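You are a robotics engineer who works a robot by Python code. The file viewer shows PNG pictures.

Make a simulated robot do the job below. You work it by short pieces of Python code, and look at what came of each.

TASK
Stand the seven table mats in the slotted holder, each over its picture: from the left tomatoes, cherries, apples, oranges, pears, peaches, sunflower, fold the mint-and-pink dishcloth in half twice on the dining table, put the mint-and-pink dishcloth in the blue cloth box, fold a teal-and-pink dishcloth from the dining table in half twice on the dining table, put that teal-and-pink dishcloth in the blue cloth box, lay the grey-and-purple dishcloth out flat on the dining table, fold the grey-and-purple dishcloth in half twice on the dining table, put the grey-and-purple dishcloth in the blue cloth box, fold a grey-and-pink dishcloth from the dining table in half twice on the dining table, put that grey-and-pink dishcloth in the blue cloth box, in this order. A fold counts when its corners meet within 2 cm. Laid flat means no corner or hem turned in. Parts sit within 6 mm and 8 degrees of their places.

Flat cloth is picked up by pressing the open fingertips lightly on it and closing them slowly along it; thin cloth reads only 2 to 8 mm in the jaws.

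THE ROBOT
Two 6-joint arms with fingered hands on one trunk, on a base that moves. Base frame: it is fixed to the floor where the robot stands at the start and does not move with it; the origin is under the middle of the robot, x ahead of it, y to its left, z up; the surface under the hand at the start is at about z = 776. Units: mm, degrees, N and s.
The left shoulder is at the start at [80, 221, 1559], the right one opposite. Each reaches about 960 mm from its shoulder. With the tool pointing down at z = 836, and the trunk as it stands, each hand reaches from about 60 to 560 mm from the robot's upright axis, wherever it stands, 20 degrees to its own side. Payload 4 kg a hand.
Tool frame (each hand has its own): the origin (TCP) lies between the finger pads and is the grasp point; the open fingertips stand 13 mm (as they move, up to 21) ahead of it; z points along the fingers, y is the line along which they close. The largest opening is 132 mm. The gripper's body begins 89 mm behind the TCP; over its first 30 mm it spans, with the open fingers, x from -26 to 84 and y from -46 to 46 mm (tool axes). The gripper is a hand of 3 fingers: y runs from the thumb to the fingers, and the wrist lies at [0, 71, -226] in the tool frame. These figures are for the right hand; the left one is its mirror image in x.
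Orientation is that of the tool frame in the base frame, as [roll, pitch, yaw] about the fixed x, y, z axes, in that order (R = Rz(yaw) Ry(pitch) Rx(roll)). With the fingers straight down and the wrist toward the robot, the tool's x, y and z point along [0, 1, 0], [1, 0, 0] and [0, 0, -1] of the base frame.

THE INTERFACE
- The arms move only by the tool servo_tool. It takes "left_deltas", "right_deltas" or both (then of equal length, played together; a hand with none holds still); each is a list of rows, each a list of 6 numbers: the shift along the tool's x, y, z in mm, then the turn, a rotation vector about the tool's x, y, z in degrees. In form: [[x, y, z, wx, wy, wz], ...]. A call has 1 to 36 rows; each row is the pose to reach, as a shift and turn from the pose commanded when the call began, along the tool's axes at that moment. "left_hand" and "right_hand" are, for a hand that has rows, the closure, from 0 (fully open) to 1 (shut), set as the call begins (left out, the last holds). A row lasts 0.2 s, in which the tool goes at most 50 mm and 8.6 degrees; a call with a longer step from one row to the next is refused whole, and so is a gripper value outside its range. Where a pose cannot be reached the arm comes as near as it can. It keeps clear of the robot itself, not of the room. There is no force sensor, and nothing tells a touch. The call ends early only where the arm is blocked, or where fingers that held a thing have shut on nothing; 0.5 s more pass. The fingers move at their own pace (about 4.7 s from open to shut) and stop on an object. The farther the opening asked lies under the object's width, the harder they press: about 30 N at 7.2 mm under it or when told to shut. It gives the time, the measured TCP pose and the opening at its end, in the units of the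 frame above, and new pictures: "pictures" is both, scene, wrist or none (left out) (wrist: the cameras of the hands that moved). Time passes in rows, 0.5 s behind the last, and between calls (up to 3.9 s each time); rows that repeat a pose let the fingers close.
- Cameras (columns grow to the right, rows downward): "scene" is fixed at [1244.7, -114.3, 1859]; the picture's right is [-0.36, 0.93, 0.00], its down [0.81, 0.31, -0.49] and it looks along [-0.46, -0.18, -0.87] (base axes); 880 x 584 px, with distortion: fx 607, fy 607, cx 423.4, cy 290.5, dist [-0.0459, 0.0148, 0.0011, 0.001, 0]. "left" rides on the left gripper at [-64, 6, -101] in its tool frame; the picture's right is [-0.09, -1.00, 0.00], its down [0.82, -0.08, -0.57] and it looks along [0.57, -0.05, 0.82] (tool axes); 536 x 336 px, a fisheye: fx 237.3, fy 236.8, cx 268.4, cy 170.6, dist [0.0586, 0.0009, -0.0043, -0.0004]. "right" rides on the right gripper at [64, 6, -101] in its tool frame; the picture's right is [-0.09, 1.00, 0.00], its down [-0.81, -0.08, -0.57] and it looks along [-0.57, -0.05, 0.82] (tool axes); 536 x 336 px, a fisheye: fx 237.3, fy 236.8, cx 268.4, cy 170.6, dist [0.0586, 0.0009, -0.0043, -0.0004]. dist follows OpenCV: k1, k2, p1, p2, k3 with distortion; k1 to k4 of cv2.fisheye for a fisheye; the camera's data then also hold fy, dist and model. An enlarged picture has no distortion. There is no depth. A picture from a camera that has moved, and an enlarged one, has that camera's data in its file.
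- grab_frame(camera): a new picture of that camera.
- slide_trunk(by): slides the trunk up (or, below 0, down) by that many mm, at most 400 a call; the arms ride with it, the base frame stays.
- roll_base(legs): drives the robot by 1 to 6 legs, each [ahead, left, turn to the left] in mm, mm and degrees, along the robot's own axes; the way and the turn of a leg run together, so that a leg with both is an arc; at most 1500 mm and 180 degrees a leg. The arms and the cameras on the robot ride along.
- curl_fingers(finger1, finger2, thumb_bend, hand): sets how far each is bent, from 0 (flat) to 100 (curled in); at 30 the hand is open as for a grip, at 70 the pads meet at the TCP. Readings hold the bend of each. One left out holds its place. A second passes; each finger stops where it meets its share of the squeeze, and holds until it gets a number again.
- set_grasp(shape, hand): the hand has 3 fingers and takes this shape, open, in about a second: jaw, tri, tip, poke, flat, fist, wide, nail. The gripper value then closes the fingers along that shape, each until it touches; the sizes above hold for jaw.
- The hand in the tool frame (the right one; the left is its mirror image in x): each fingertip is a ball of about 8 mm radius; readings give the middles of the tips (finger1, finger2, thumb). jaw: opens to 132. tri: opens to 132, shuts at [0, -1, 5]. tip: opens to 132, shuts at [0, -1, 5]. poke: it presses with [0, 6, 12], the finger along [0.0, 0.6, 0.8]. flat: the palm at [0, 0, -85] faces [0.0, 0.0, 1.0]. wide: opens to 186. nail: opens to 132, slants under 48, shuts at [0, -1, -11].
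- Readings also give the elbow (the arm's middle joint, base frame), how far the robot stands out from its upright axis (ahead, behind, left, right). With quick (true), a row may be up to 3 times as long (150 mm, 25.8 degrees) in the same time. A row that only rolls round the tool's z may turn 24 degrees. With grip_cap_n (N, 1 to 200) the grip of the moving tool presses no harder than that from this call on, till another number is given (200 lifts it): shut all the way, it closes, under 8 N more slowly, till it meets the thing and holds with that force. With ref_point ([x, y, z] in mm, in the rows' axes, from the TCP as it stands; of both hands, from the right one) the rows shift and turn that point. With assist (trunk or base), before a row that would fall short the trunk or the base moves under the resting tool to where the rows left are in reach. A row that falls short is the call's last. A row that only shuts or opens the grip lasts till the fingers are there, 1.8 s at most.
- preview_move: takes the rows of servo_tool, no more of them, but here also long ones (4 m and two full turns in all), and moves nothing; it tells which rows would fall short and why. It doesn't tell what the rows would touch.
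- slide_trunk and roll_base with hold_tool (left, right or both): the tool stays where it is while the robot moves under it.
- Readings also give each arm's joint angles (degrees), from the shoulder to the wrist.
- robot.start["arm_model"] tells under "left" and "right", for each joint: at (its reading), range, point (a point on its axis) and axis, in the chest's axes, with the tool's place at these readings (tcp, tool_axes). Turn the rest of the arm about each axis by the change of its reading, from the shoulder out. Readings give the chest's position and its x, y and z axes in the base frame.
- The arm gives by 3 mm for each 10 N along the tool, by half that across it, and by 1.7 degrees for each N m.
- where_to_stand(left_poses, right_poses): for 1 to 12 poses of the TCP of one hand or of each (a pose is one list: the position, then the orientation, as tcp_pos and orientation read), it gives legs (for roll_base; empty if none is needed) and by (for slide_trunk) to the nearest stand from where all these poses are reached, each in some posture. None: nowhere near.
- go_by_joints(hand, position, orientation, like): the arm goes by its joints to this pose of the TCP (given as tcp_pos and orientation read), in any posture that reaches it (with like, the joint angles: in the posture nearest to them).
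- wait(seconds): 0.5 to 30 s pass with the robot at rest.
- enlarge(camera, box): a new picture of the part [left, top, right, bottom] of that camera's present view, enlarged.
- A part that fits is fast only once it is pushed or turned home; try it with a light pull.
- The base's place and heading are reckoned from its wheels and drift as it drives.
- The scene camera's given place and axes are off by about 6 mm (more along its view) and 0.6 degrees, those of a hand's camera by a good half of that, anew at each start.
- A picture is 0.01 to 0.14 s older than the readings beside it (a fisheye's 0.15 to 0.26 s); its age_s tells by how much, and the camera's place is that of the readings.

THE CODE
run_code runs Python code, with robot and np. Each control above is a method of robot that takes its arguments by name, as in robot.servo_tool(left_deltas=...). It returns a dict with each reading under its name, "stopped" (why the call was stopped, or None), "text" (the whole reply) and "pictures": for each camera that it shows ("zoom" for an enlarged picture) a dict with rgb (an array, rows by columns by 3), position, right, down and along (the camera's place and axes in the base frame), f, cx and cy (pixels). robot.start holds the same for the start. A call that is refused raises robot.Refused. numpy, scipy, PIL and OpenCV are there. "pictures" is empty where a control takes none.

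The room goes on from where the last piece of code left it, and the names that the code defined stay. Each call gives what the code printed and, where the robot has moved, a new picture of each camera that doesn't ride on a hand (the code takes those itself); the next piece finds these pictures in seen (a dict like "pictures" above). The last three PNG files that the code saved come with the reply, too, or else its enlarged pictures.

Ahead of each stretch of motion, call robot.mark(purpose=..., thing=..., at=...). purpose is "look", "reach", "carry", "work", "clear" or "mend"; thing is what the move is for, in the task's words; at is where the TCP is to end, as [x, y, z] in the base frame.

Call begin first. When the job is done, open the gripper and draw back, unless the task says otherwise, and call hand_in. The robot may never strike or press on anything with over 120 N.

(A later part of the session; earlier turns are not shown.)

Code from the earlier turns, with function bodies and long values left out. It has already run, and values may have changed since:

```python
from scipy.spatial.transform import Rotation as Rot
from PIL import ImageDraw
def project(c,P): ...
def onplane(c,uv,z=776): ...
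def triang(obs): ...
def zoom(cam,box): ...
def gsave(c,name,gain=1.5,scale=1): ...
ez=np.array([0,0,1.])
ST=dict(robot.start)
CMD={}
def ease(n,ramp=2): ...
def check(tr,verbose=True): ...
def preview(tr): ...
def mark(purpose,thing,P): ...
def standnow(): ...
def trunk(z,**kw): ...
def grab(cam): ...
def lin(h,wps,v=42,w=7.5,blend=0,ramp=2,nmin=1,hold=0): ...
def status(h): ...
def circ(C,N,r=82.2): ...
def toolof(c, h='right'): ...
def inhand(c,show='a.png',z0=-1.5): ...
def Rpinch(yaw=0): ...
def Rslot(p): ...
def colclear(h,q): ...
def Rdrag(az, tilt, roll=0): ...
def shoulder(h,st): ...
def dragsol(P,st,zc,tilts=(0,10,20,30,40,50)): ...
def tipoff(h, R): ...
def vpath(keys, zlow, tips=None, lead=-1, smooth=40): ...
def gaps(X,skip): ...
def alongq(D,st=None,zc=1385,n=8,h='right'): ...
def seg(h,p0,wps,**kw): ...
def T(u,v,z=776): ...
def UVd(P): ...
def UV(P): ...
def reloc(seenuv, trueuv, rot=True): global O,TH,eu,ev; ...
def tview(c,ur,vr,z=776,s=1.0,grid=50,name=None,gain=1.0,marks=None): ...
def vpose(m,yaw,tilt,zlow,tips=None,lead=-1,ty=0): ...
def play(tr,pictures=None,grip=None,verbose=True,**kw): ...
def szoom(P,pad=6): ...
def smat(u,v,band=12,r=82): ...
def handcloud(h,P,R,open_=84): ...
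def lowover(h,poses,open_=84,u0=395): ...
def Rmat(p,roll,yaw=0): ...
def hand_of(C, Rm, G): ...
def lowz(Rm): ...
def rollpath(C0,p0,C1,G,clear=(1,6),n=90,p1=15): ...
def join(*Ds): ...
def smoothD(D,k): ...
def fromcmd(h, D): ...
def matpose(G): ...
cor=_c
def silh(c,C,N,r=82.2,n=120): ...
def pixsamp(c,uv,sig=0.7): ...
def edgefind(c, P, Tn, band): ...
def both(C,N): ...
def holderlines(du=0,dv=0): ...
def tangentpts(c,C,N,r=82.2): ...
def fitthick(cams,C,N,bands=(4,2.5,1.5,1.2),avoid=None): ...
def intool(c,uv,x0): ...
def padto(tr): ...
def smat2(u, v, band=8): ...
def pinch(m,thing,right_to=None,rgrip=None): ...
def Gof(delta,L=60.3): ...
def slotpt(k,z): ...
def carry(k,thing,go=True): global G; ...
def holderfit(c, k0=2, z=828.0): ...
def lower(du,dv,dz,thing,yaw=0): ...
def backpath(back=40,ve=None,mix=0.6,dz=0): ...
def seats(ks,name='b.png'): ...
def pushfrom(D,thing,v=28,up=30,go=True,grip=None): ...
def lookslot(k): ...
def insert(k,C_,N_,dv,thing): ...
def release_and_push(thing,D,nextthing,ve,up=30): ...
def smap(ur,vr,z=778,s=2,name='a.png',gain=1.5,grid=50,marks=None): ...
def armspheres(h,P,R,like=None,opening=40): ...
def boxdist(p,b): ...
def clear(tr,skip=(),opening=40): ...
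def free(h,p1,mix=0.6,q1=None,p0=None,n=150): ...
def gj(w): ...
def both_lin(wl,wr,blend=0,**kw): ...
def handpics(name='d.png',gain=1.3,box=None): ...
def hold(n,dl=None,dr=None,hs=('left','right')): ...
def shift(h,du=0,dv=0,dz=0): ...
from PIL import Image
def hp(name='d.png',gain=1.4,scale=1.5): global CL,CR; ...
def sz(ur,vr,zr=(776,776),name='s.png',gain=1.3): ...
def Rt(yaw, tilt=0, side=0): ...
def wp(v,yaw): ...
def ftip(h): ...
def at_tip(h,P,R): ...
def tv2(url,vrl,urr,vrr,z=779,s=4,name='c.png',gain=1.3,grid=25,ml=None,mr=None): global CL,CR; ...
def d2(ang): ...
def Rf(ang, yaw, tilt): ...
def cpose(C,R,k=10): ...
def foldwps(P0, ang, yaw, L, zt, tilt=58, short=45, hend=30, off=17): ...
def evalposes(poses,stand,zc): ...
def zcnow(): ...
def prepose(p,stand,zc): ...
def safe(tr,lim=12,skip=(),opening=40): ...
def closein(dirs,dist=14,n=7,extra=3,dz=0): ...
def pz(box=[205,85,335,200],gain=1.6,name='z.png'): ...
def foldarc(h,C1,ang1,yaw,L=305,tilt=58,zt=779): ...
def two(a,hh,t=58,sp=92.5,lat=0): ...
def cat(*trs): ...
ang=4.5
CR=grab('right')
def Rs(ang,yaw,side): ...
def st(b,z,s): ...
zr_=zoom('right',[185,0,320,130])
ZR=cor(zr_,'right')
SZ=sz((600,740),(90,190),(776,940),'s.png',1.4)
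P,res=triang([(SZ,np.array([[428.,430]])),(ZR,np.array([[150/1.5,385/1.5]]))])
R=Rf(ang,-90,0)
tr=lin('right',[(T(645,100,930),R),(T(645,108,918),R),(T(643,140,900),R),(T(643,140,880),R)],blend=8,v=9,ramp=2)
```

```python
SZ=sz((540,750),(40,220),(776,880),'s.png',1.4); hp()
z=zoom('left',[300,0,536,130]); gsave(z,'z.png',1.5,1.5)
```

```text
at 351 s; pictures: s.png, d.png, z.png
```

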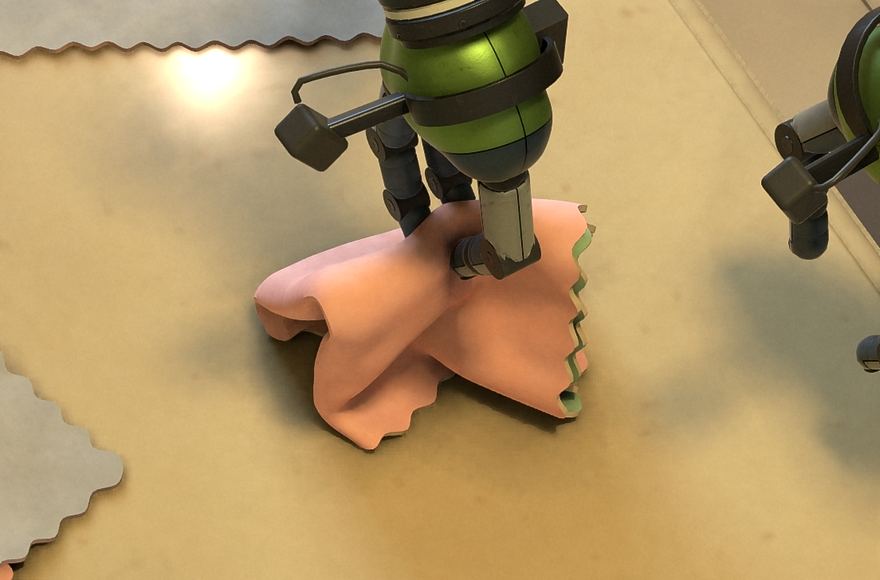

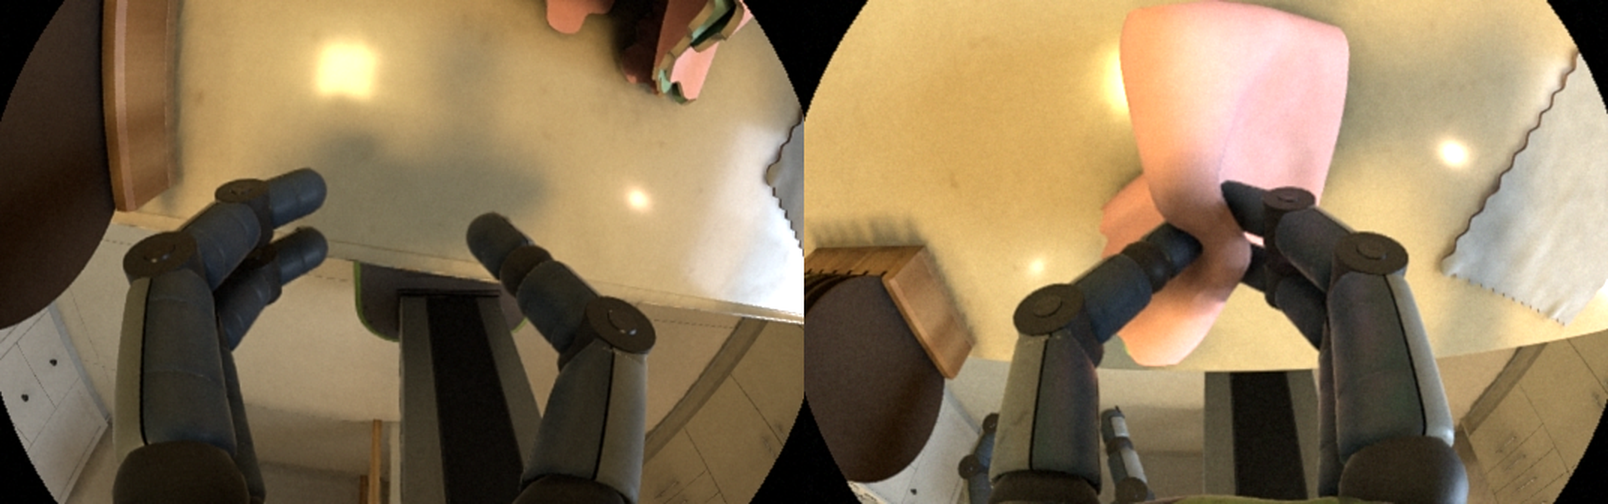

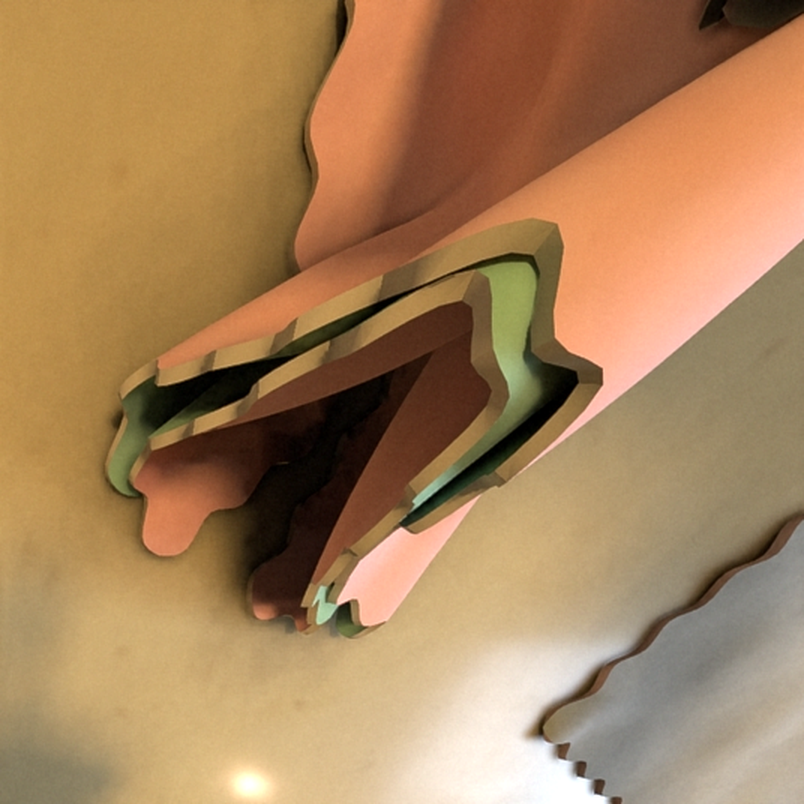

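```python
z=zoom('left',[340,0,520,110]); ZL=cor(z,'left'); gsave(z,'z.png',1.6,1.6)
SZ=sz((545,600),(120,200),(776,880),'s.png',1.5)
print(z['rgb'].shape)
```

```text
(536, 536, 3)
at 351 s; pictures: z.png, s.png
```

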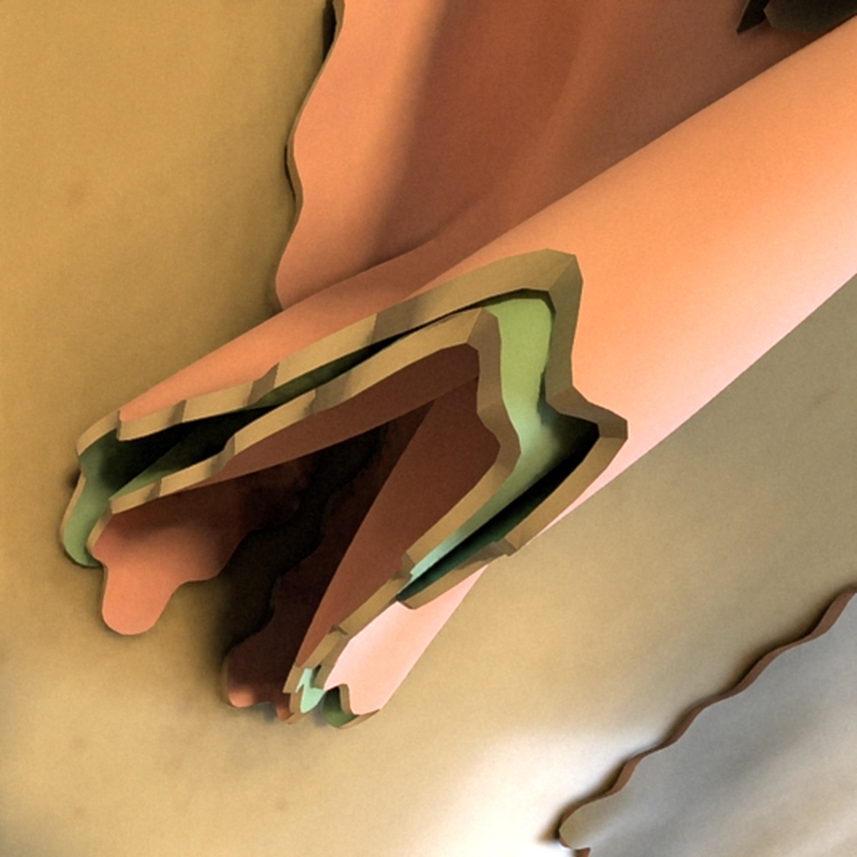

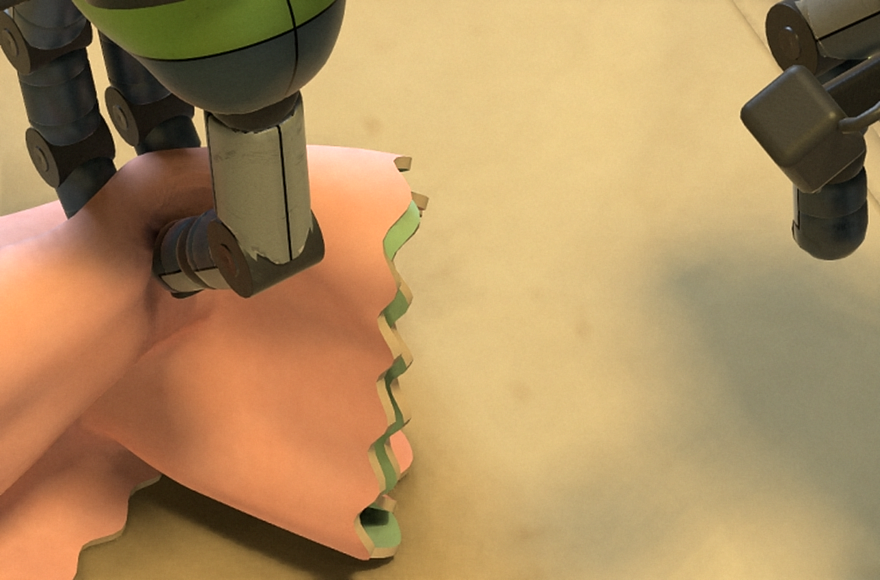

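```python
def L_(x,y,k=1.6): return np.array([[x/k,y/k]])
def S_(x,y): return np.array([[x,y]],float)
for n,px,zz in [('L1 bend',(62,540),781),('L2 bend',(92,545),785),('L2 lobe',(130,622),779),('L3 lobe',(240,700),779),('L3 bend',(290,715),785),('L4 bend',(350,725),781),('left edge',(290,160),781)]:
    print(n,UV(onplane(ZL,L_(*px),zz)).ravel())
print('scene bend',UV(onplane(SZ,S_(385,556),781)).ravel(),'lobe',UV(onplane(SZ,S_(412,460),779)).ravel())
for n,a,b in [('apex',(578,262),(410,198)),('rcrest',(625,428),(405,160)),('L1 c1',(378,320),(398,288)),('L1 c2',(272,372),(395,352)),('L1 c3',(180,408),(388,420)),('L1 c4',(118,425),(385,495))]:
    P,res=triang([(ZL,L_(*a)),(SZ,S_(*b))]); print(n,UV(P),np.round(res,1))
print(UV(np.array(ZL['position'])))
```

```text
L1 bend [602.4 196.2 781. ]
L2 bend [601.8 187.5 785. ]
L2 lobe [587.1 164.5 779. ]
L3 lobe [572.6 113.6 779. ]
L3 bend [570.6  96.8 785. ]
L4 bend [572.2  69.1 781. ]
left edge [678.5 166.6 781. ]
scene bend [604.2 198.3 781. ] lobe [583.  174.6 779. ]
apex [595.7 179.1 901.7] [3.5 3.5]
rcrest [588.4 162.6 897.6] [0.4 0.4]
L1 c1 [601.2 186.2 880.4] [1.7 1.7]
L1 c2 [603.4 190.5 862.6] [0.3 0.3]
L1 c3 [606.7 195.9 842.2] [0.3 0.3]
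L1 c4 [610.6 202.6 822.1] [1.1 1.1]
[542.3 247.6 977.7]
at 351 s; pictures: none, as the robot has not moved
```

```python
RG=Rf(-10,90,55); G=T(616,189,803)
pre=(G-48*d2(-10)+10*ez,RG)
tr=lin('left',[(T(520,222,850),Rf(-3,90,32)),pre],blend=30,v=25,w=7.5)
check(tr); t2=seg('left',pre,[(G,RG)]); check(t2); clear(t2)
if safe(tr):
    mark('mend','mint-and-pink dishcloth',G); play(tr)
```

```text
left 9 rows; q end [ -1.6 -20.9 106.4  63.1 -63.   32.9] min [  -1.8  -21.9  106.4   41.9 -102.6   32.9] max [ -1.2 -10.8 124.4  63.1 -63.   97.5] maxstep 11.5 elbow/wrist end [  62.9  262.  1006.4  399.   298.7  942.3] low z [994.9 942.3]
left 2 rows; q end [ -4.3 -13.7  99.1  62.7 -60.6  34.1] min [ -4.3 -17.3  99.1  62.7 -61.8  33.7] max [ -3.  -13.7 102.9  62.8 -60.6  34.1] maxstep 66.3 elbow/wrist end [109.  269.4 997.  446.3 290.5 932.4] low z [997.  932.4]
clear: {'col left': 35, 'mats left': 18, 'table left': 29, 'arms': 35}
clear: {'col left': 29, 'mats left': 20, 'table left': 39}
left at [568.7 197.7 812.5] err [-0.1  0.4 -0.5] ang [ 0.1  0.2 -0.1] w 48.0 t 353.7
at 354 s; pictures: scene
```

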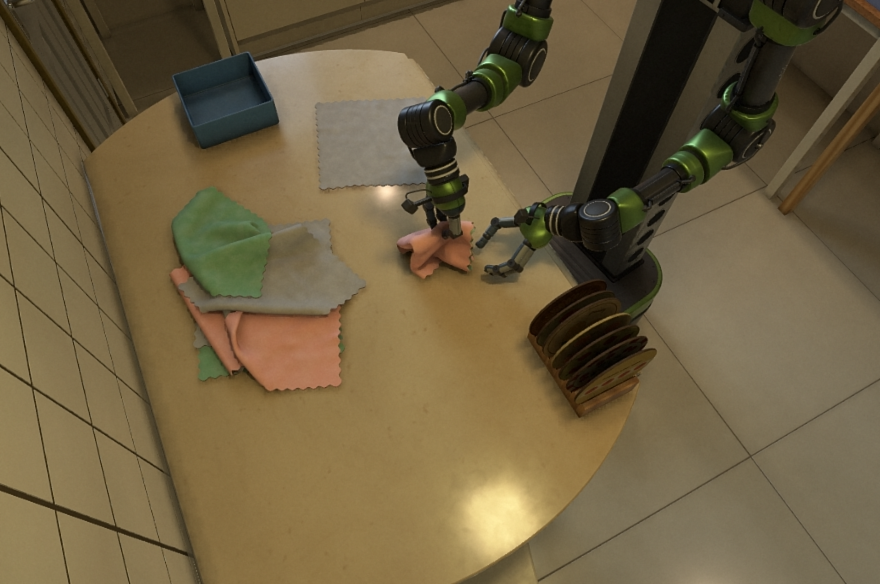

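```python
hp(); SZ=sz((540,720),(80,240),(776,880),'s.png',1.4)
z=zoom('left',[170,30,400,220]); ZL=cor(z,'left')
tips=G+np.array(ST['left_fingertips'])@RG.T
im=Image.fromarray(np.clip(z['rgb']*1.6,0,255).astype(np.uint8)).resize((804,804),Image.LANCZOS); d=ImageDraw.Draw(im)
for p in project(ZL,np.vstack([tips,G]))*1.5: d.ellipse([p[0]-6,p[1]-6,p[0]+6,p[1]+6],outline=(0,0,255),width=2)
im.save('z.png')
```

```text
at 354 s; pictures: d.png, s.png, z.png
```

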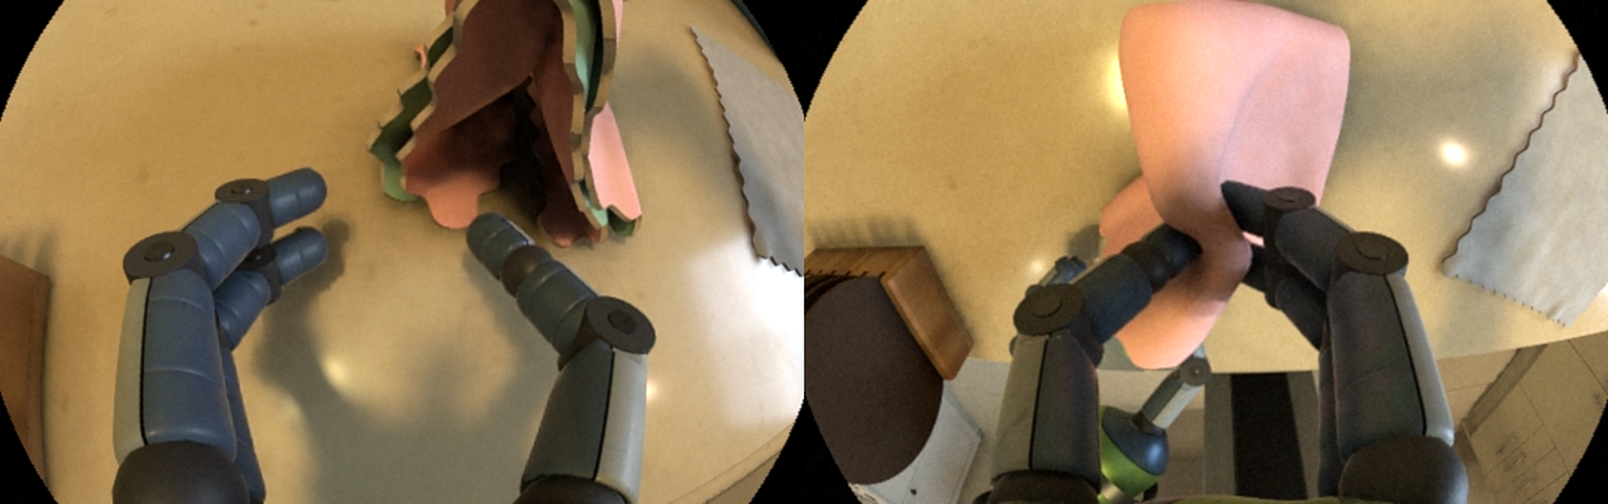

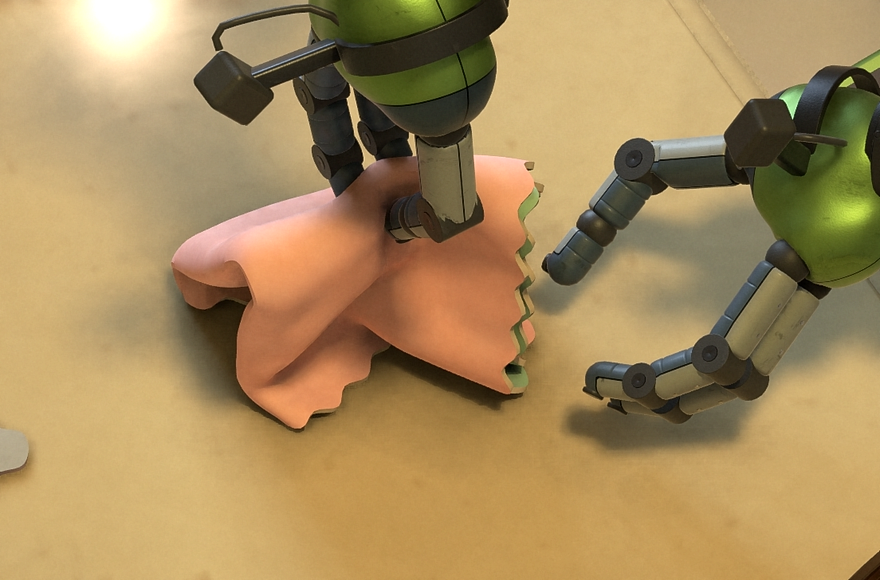

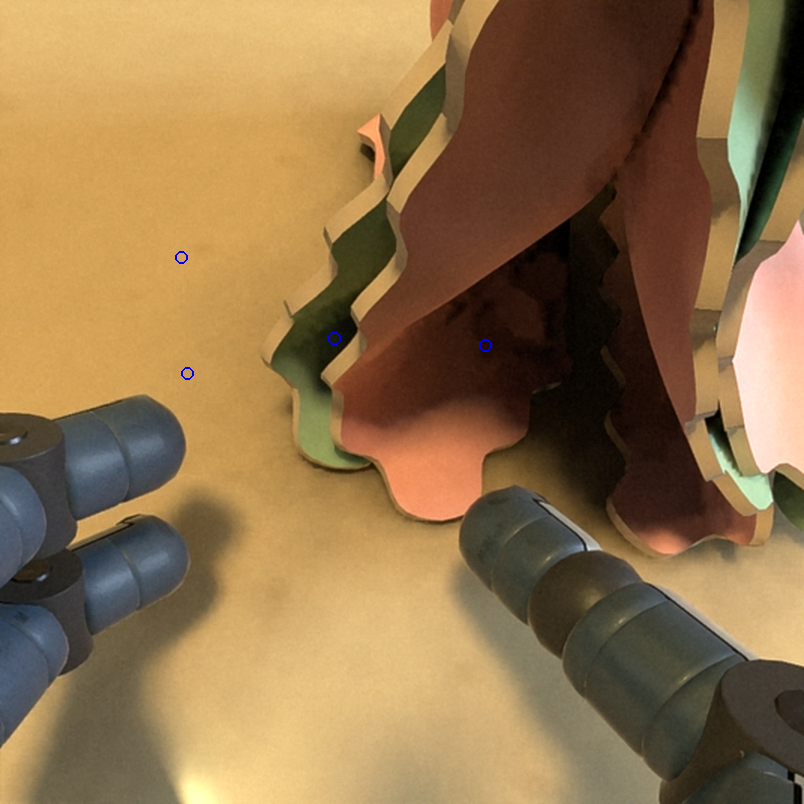

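```python
G=T(620,187,802)
tr=lin('left',[(G,RG)],v=14)
if safe(tr):
    mark('mend','mint-and-pink dishcloth',G); play(tr)
    play(hold(5,hs=('left',)),grip={'left':1},grip_cap_n=12); status('left')
```

```text
clear: {'col left': 30, 'mats left': 18, 'table left': 28, 'arms': 31}
left at [620.5 186.6 801.4] err [ 0.5 -0.4 -0.6] ang [-0.   0.2 -0.2] w 48.0 t 355.4
left at [620.6 186.6 801.4] err [ 0.6 -0.4 -0.6] ang [ 0.1  0.2 -0.2] w 0.0 t 358.8
left tips [[-11.6, 5.8, 6.3], [12.4, 5.5, 6.4], [-0.9, -8.6, 4.6]] low z [799.2 779.6 790.5] bend [71.0, 71.0, 70.0]
at 359 s; pictures: scene
```

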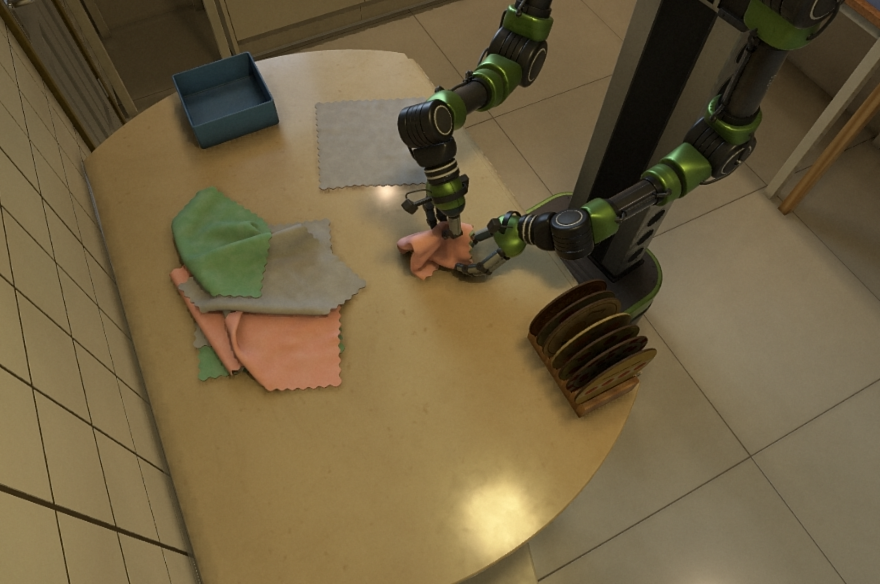

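```python
hp(); SZ=sz((540,720),(80,240),(776,880),'s.png',1.4)
z=zoom('left',[200,50,380,210]); gsave(z,'z.png',1.6,1.5); print(ST['left_gripper_width'])
```

```text
0.0
at 359 s; pictures: d.png, s.png, z.png
```

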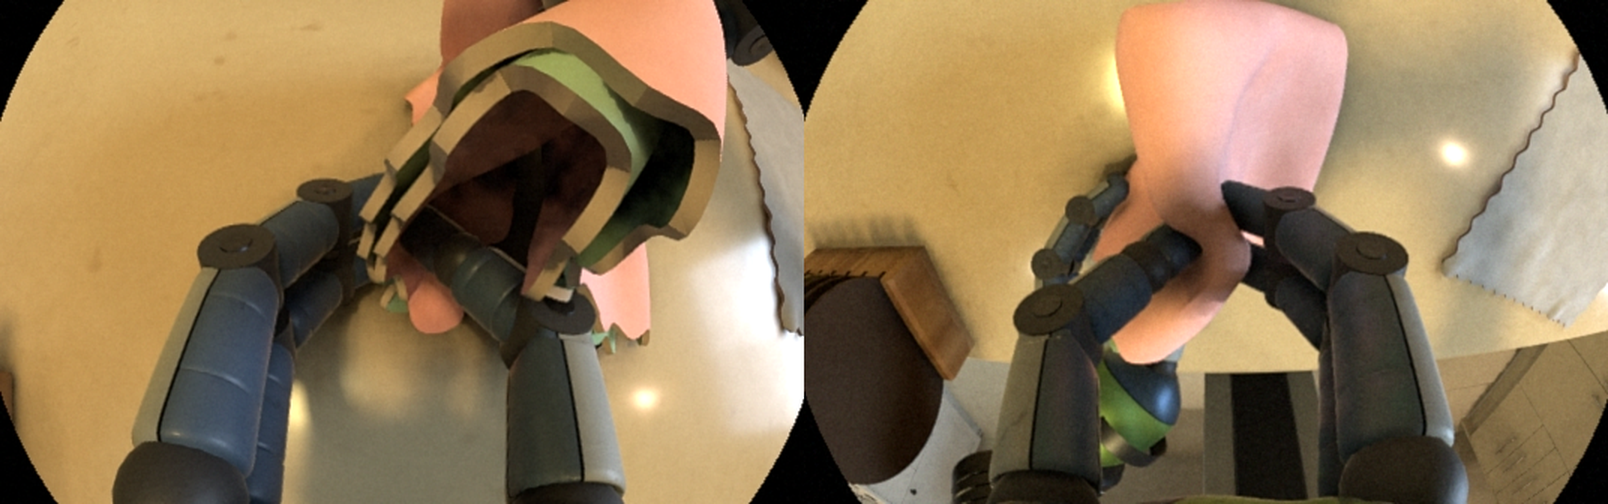

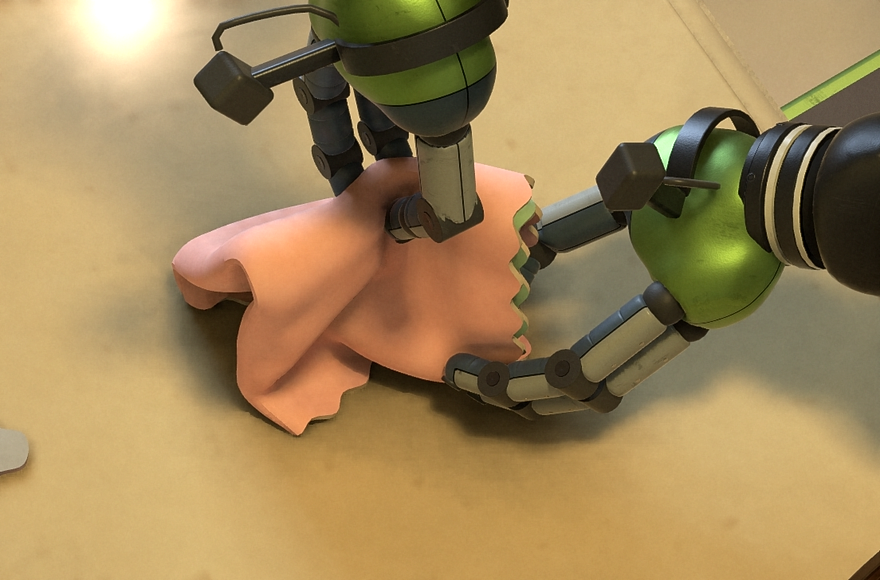

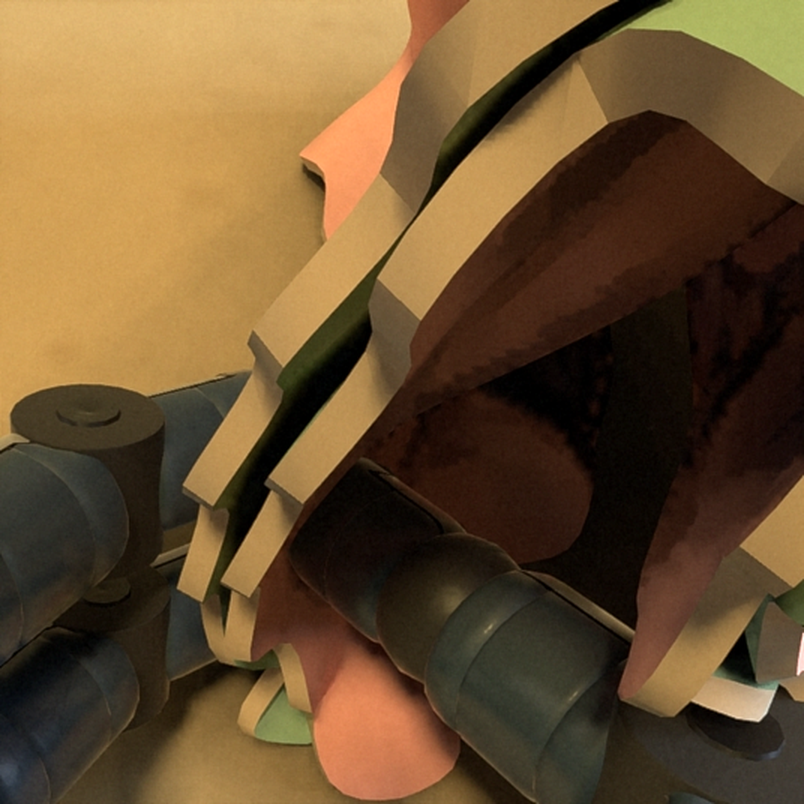

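```python
def RL_(az,tilt,roll): return Rf(az,90,tilt)@Rot.from_rotvec([0,0,np.radians(roll)]).as_matrix()
print(UVd(RL_(0,62,60)[:,1]))
wr=[(T(646,100,872),Rs(ang,-90,8)),(T(650,40,842),Rs(ang,-90,15)),(T(655,-20,801),Rs(ang,-90,10))]
wl=[(T(611,162,818),RL_(-7,57,15)),(T(606,112,832),RL_(-3,60,38)),(T(606,50,834),RL_(2,62,60))]
def synced(W,ns):
    # same number of rows per leg for both hands, smoothed
    out={}
    for h,wps in W.items():
        pts=[CMD[h]]+wps; k=np.concatenate([[0],np.cumsum(ns)]); N=k[-1]
        from scipy.interpolate import PchipInterpolator
        P=PchipInterpolator(k,np.array([p[0] for p in pts])); rv=PchipInterpolator(k,np.array([Rot.from_matrix(pts[0][1].T@p[1]).as_rotvec() for p in pts]))
        t=ease(N,2)[0]*N
        out[h]=[(P(x),pts[0][1]@Rot.from_rotvec(rv(x)).as_matrix()) for x in t]
    return out
tr=synced({'left':wl,'right':wr},[4,6,6]); check(tr); print(safe(tr,opening=5)); preview(tr)
print(np.round([np.linalg.norm(a[0]-b[0]) for a,b in zip(tr['left'],tr['right'])]))
```

```text
[0.4 0.5 0.8]
left 16 rows; q end [-42.9  -7.2 103.4   0.5 -64.7  56.4] min [-42.9 -15.1  99.    0.5 -64.7  34.3] max [ -5.3  -7.2 107.6  61.5 -57.1  56.4] maxstep 5.0 elbow/wrist end [153.1 277.9 993.6 434.8  80.2 993.7] low z [993.6 933.9]
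right 16 rows; q end [  3.1   9.6  87.1  50.4 -94.1  95.2] min [-20.    9.6  87.1  37.1 -94.1  95.2] max [  3.1  17.6  94.2  54.9 -90.1 120. ] maxstep 2.9 elbow/wrist end [ 320.6 -156.7 1007.7  663.5 -128.6 1010.9] low z [1007.7 1010.9]
clear: {'col left': 46, 'mats left': 26, 'table left': 31, 'table right': 38, 'arms': 35}
True
every row is in reach
left fingertips at the last pose, as now bent (base frame): [[480.0, -384.0, 841.0], [489.0, -365.0, 830.0], [475.0, -376.0, 825.0]]
right fingertips at the last pose, as now bent (base frame): [[470.0, -470.0, 793.0], [451.0, -455.0, 794.0], [472.0, -448.0, 798.0]]
[93. 92. 91. 90. 89. 88. 86. 85. 85. 85. 86. 87. 88. 90. 91. 92.]
at 359 s; pictures: scene
```

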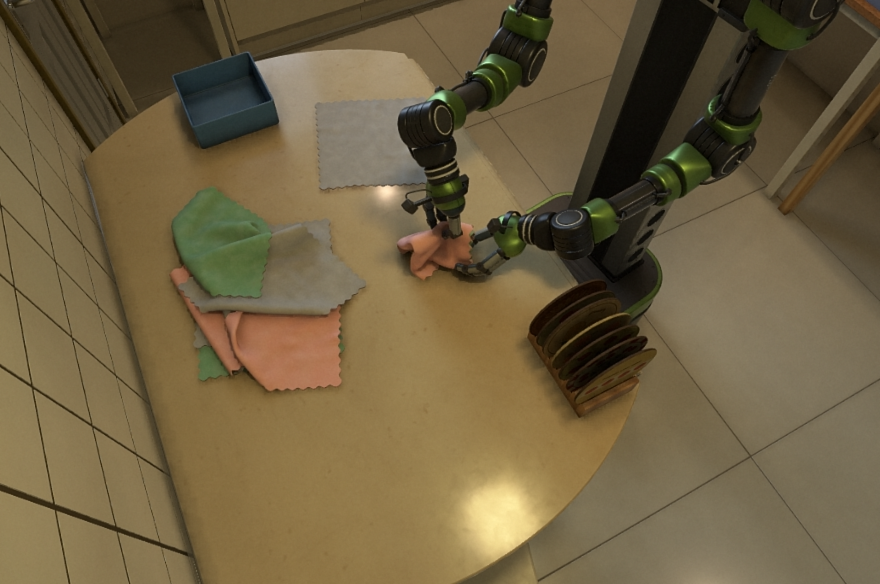

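```python
mark('work','mint-and-pink dishcloth',wr[-1][0]); play(tr)
```

```text
left at [606.3  49.1 833.4] err [ 0.3 -0.9 -0.6] ang [-0.  -0.1  0.3] w 0.0 t 362.6
right at [655.5 -20.3 800.5] err [ 0.5 -0.3 -0.5] ang [-0.1 -0.1 -0.1] w 0.7 t 362.6
at 363 s; pictures: scene
```

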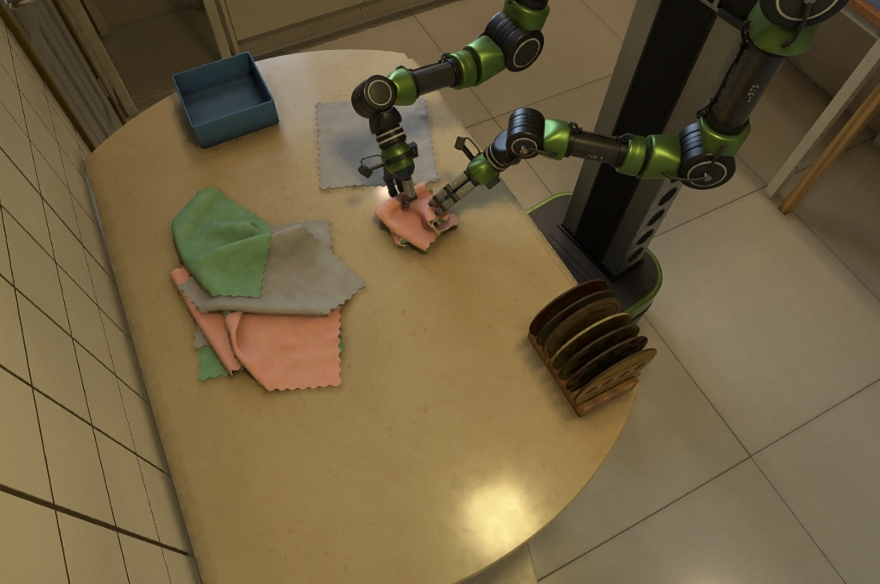

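```python
smap((520,760),(-80,200),z=780,s=3.2,name='a.png',gain=1.3,grid=25); hp()
```

```text
at 363 s; pictures: a.png, d.png
```

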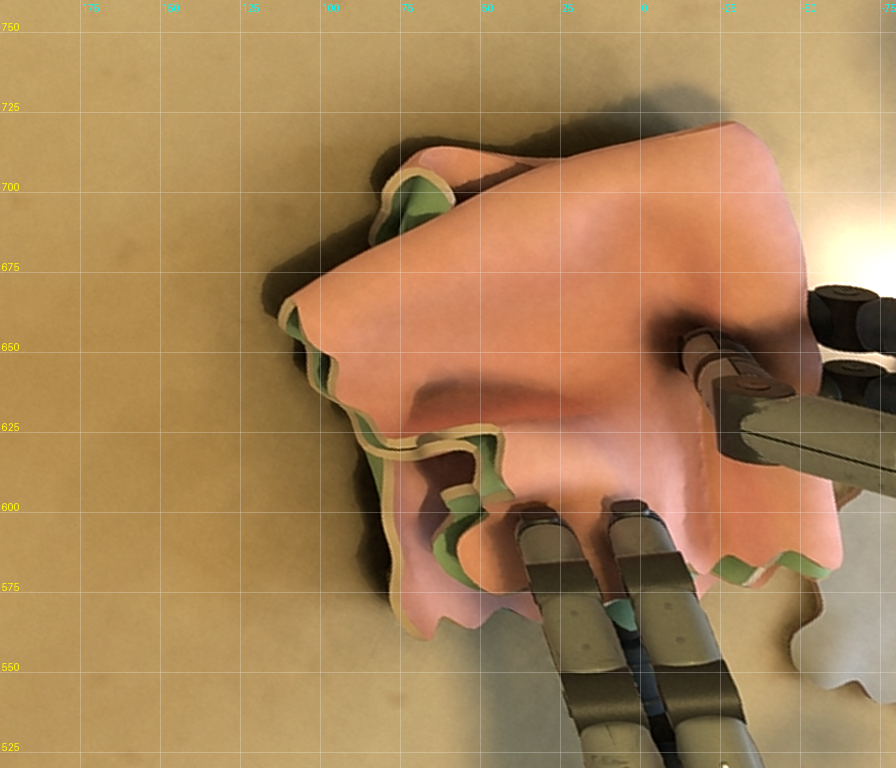

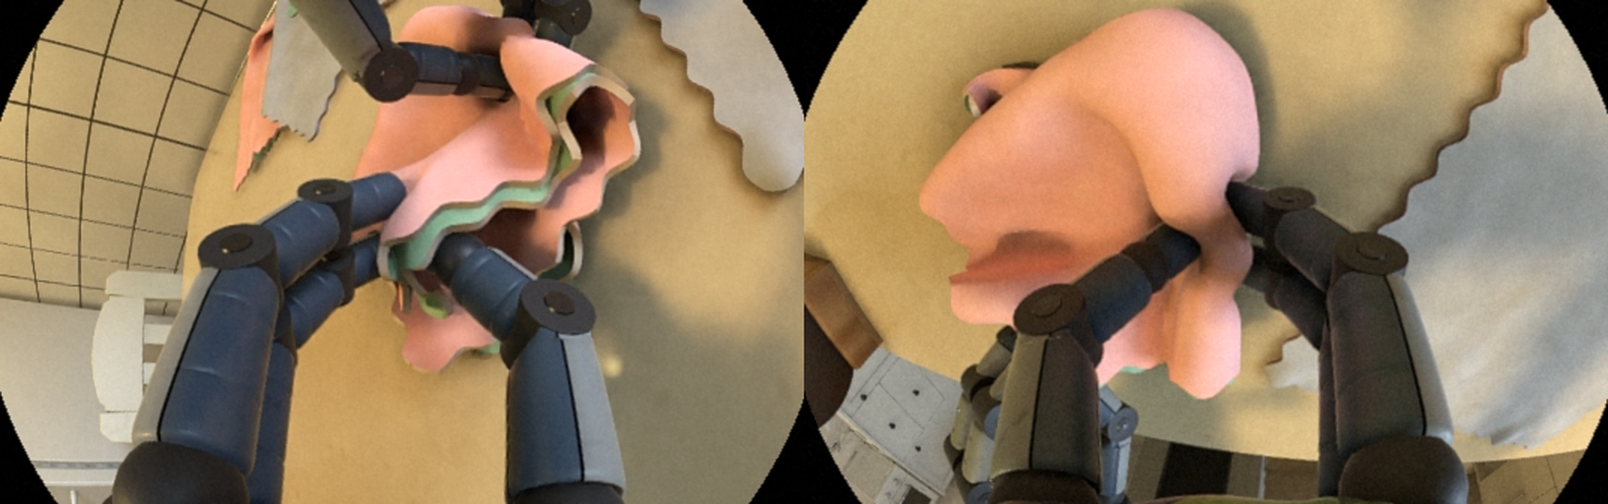

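```python
R=Rf(ang,-90,0)
t0={'right':[(CMD['right'][0]+d*ez,CMD['right'][1]) for d in (0.5,1,2,3,4,6)]}
t1=seg('right',t0['right'][-1],[(T(665,-8,850),Rs(ang,-90,4)),(T(700,90,890),Rf(15,-90,0))],blend=30,v=22)
tl={'left':[CMD['left']]*9}
t2=seg('left',CMD['left'],[(T(592,85,846),RL_(2,62,60)),(T(580,118,830),RL_(2,62,60))],blend=20,v=12)
tr=padto({**cat(t0,t1),**cat(tl,t2)}); check(tr)
if safe(tr):
    mark('mend','mint-and-pink dishcloth',tr['right'][-1][0]); play(tr,grip={'right':gj(48)})
```

```text
right 18 rows; q end [-12.8  25.2  82.3  40.6 -99.7 105.5] min [-12.8   9.7  82.3  40.6 -99.7  95.4] max [  3.1  25.2  92.2  50.4 -94.1 105.7] maxstep 3.0 elbow/wrist end [ 402.5  -97.3 1048.1  718.3   21.3 1115.4] low z [1007.6 1011.4]
left 18 rows; q end [-34.4 -16.  110.6   5.5 -63.5  46.9] min [-42.8 -16.  103.5   0.6 -65.8  46.9] max [-34.4  -7.2 110.6   5.5 -63.5  56.3] maxstep 1.7 elbow/wrist end [101.  301.8 999.5 408.6 148.  989.8] low z [993.8 989.8]
clear: {'table left': 25, 'table right': 38, 'arms': 29}
right at [701.   90.1 889.3] err [ 1.   0.1 -0.7] ang [ 0.  -0.   0.2] w 48.0 t 367.3
left at [580.7 117.5 830. ] err [ 0.7 -0.5  0. ] ang [-0.1 -0.1  0.1] w 0.0 t 367.3
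at 367 s; pictures: scene
```

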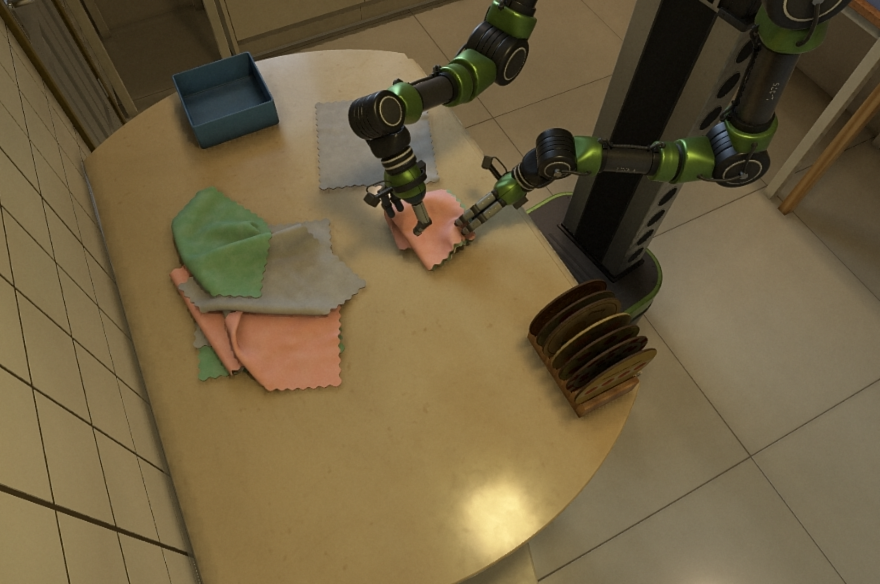

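```python
smap((520,760),(-60,220),z=780,s=3.2,name='a.png',gain=1.3,grid=25); hp()
tview(CR,(520,760),(-60,220),z=783,s=3.2,name='b.png',gain=1.3,grid=25);
```

```text
at 367 s; pictures: a.png, d.png, b.png
```

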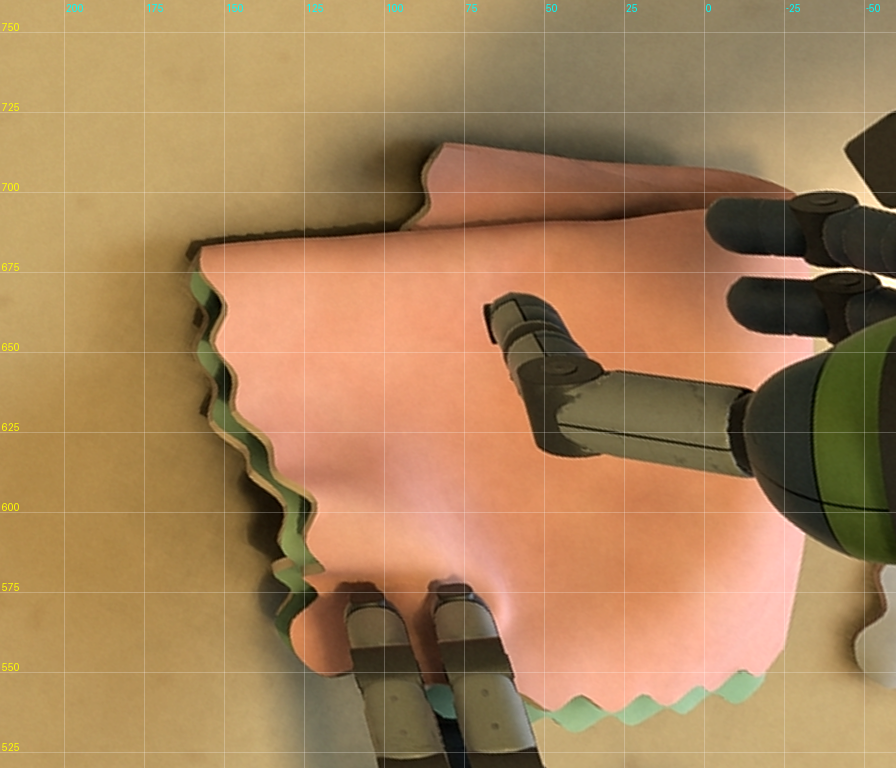

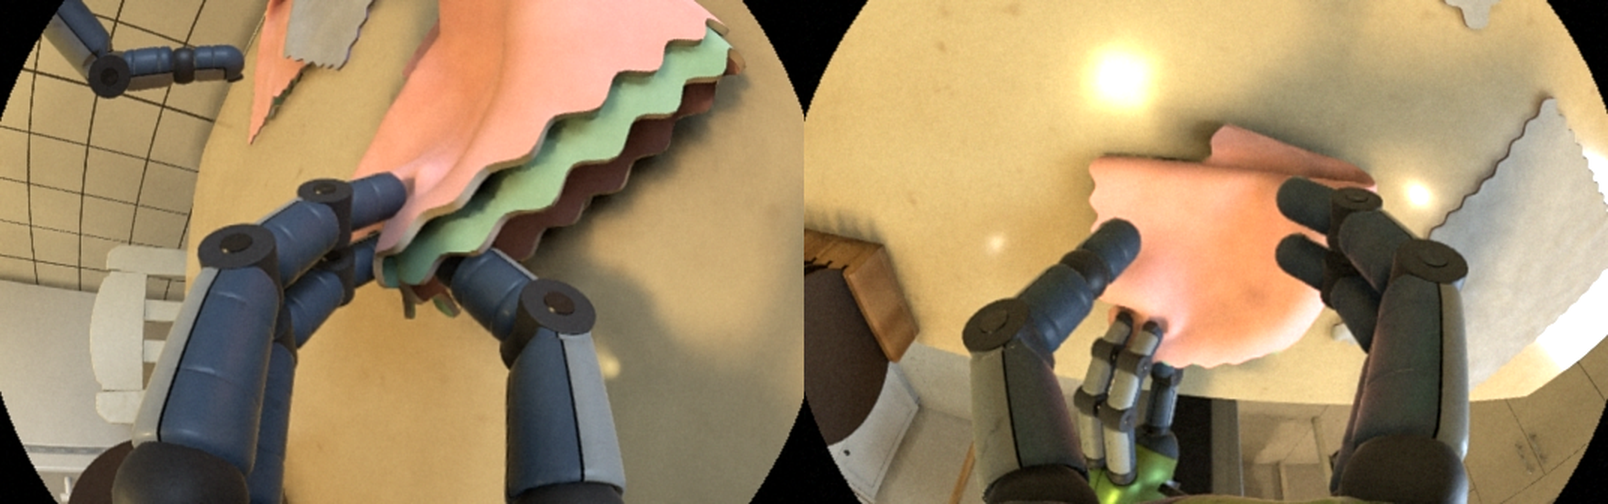

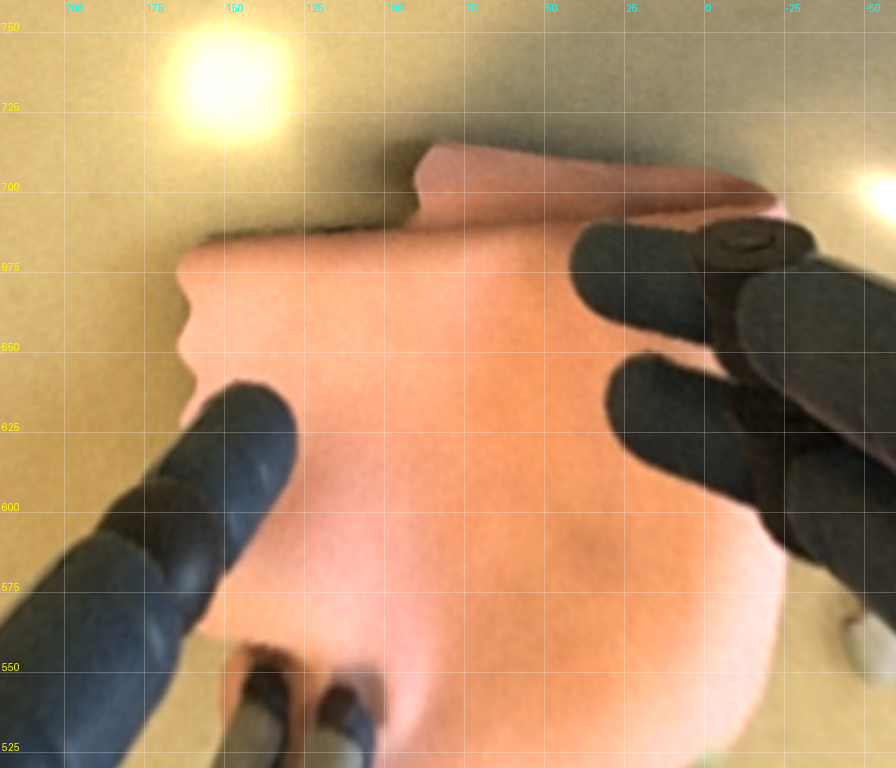

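```python
t1=seg('right',CMD['right'],[(T(715,-110,905),Rf(ang,-90,0))],v=36)
tl={'left':[CMD['left']]*2}
t2=seg('left',CMD['left'],[(T(590,80,872),RL_(2,62,75)),(T(600,22,893),RL_(2,62,95))],blend=30,v=16)
tr=padto({**t1,**cat(tl,t2)}); check(tr)
if safe(tr,opening=20):
    mark('mend','mint-and-pink dishcloth',tr['left'][-1][0]); play(tr)
```

```text
right 12 rows; q end [   9.6   21.    91.5   43.4 -110.8  100.4] min [ -11.6   20.8   83.4   40.8 -110.8  100.4] max [   9.6   24.6   91.5   43.4 -100.4  105.4] maxstep 3.8 elbow/wrist end [ 390.3 -170.3 1034.5  720.5 -180.5 1130.6] low z [1034.  1116.3]
left 12 rows; q end [-51.5   0.4 106.7 -18.  -93.5  39.2] min [-51.5 -16.  106.7 -18.  -93.5  39.2] max [-34.5   0.4 112.5   5.4 -63.5  47.4] maxstep 4.1 elbow/wrist end [ 190.3  244.3  995.8  434.6   10.9 1060.7] low z [993.6 989.8]
clear: {'table left': 29, 'arms': 48}
right at [ 714.9 -110.4  904.3] err [-0.1 -0.4 -0.7] ang [ 0.3 -0.1 -0.1] w 48.0 t 370.8
left at [600.3  21.1 892.7] err [ 0.3 -0.9 -0.3] ang [ 0.  -0.   0.1] w 0.0 t 370.8
at 371 s; pictures: scene
```

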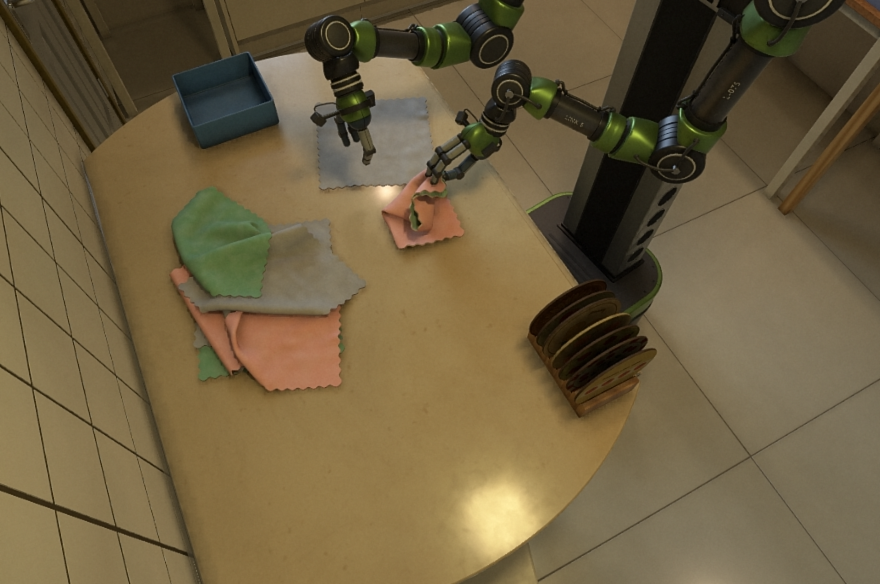

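```python
smap((520,760),(-80,200),z=780,s=3.2,name='a.png',gain=1.3,grid=25); hp()
```

```text
at 371 s; pictures: a.png, d.png
```

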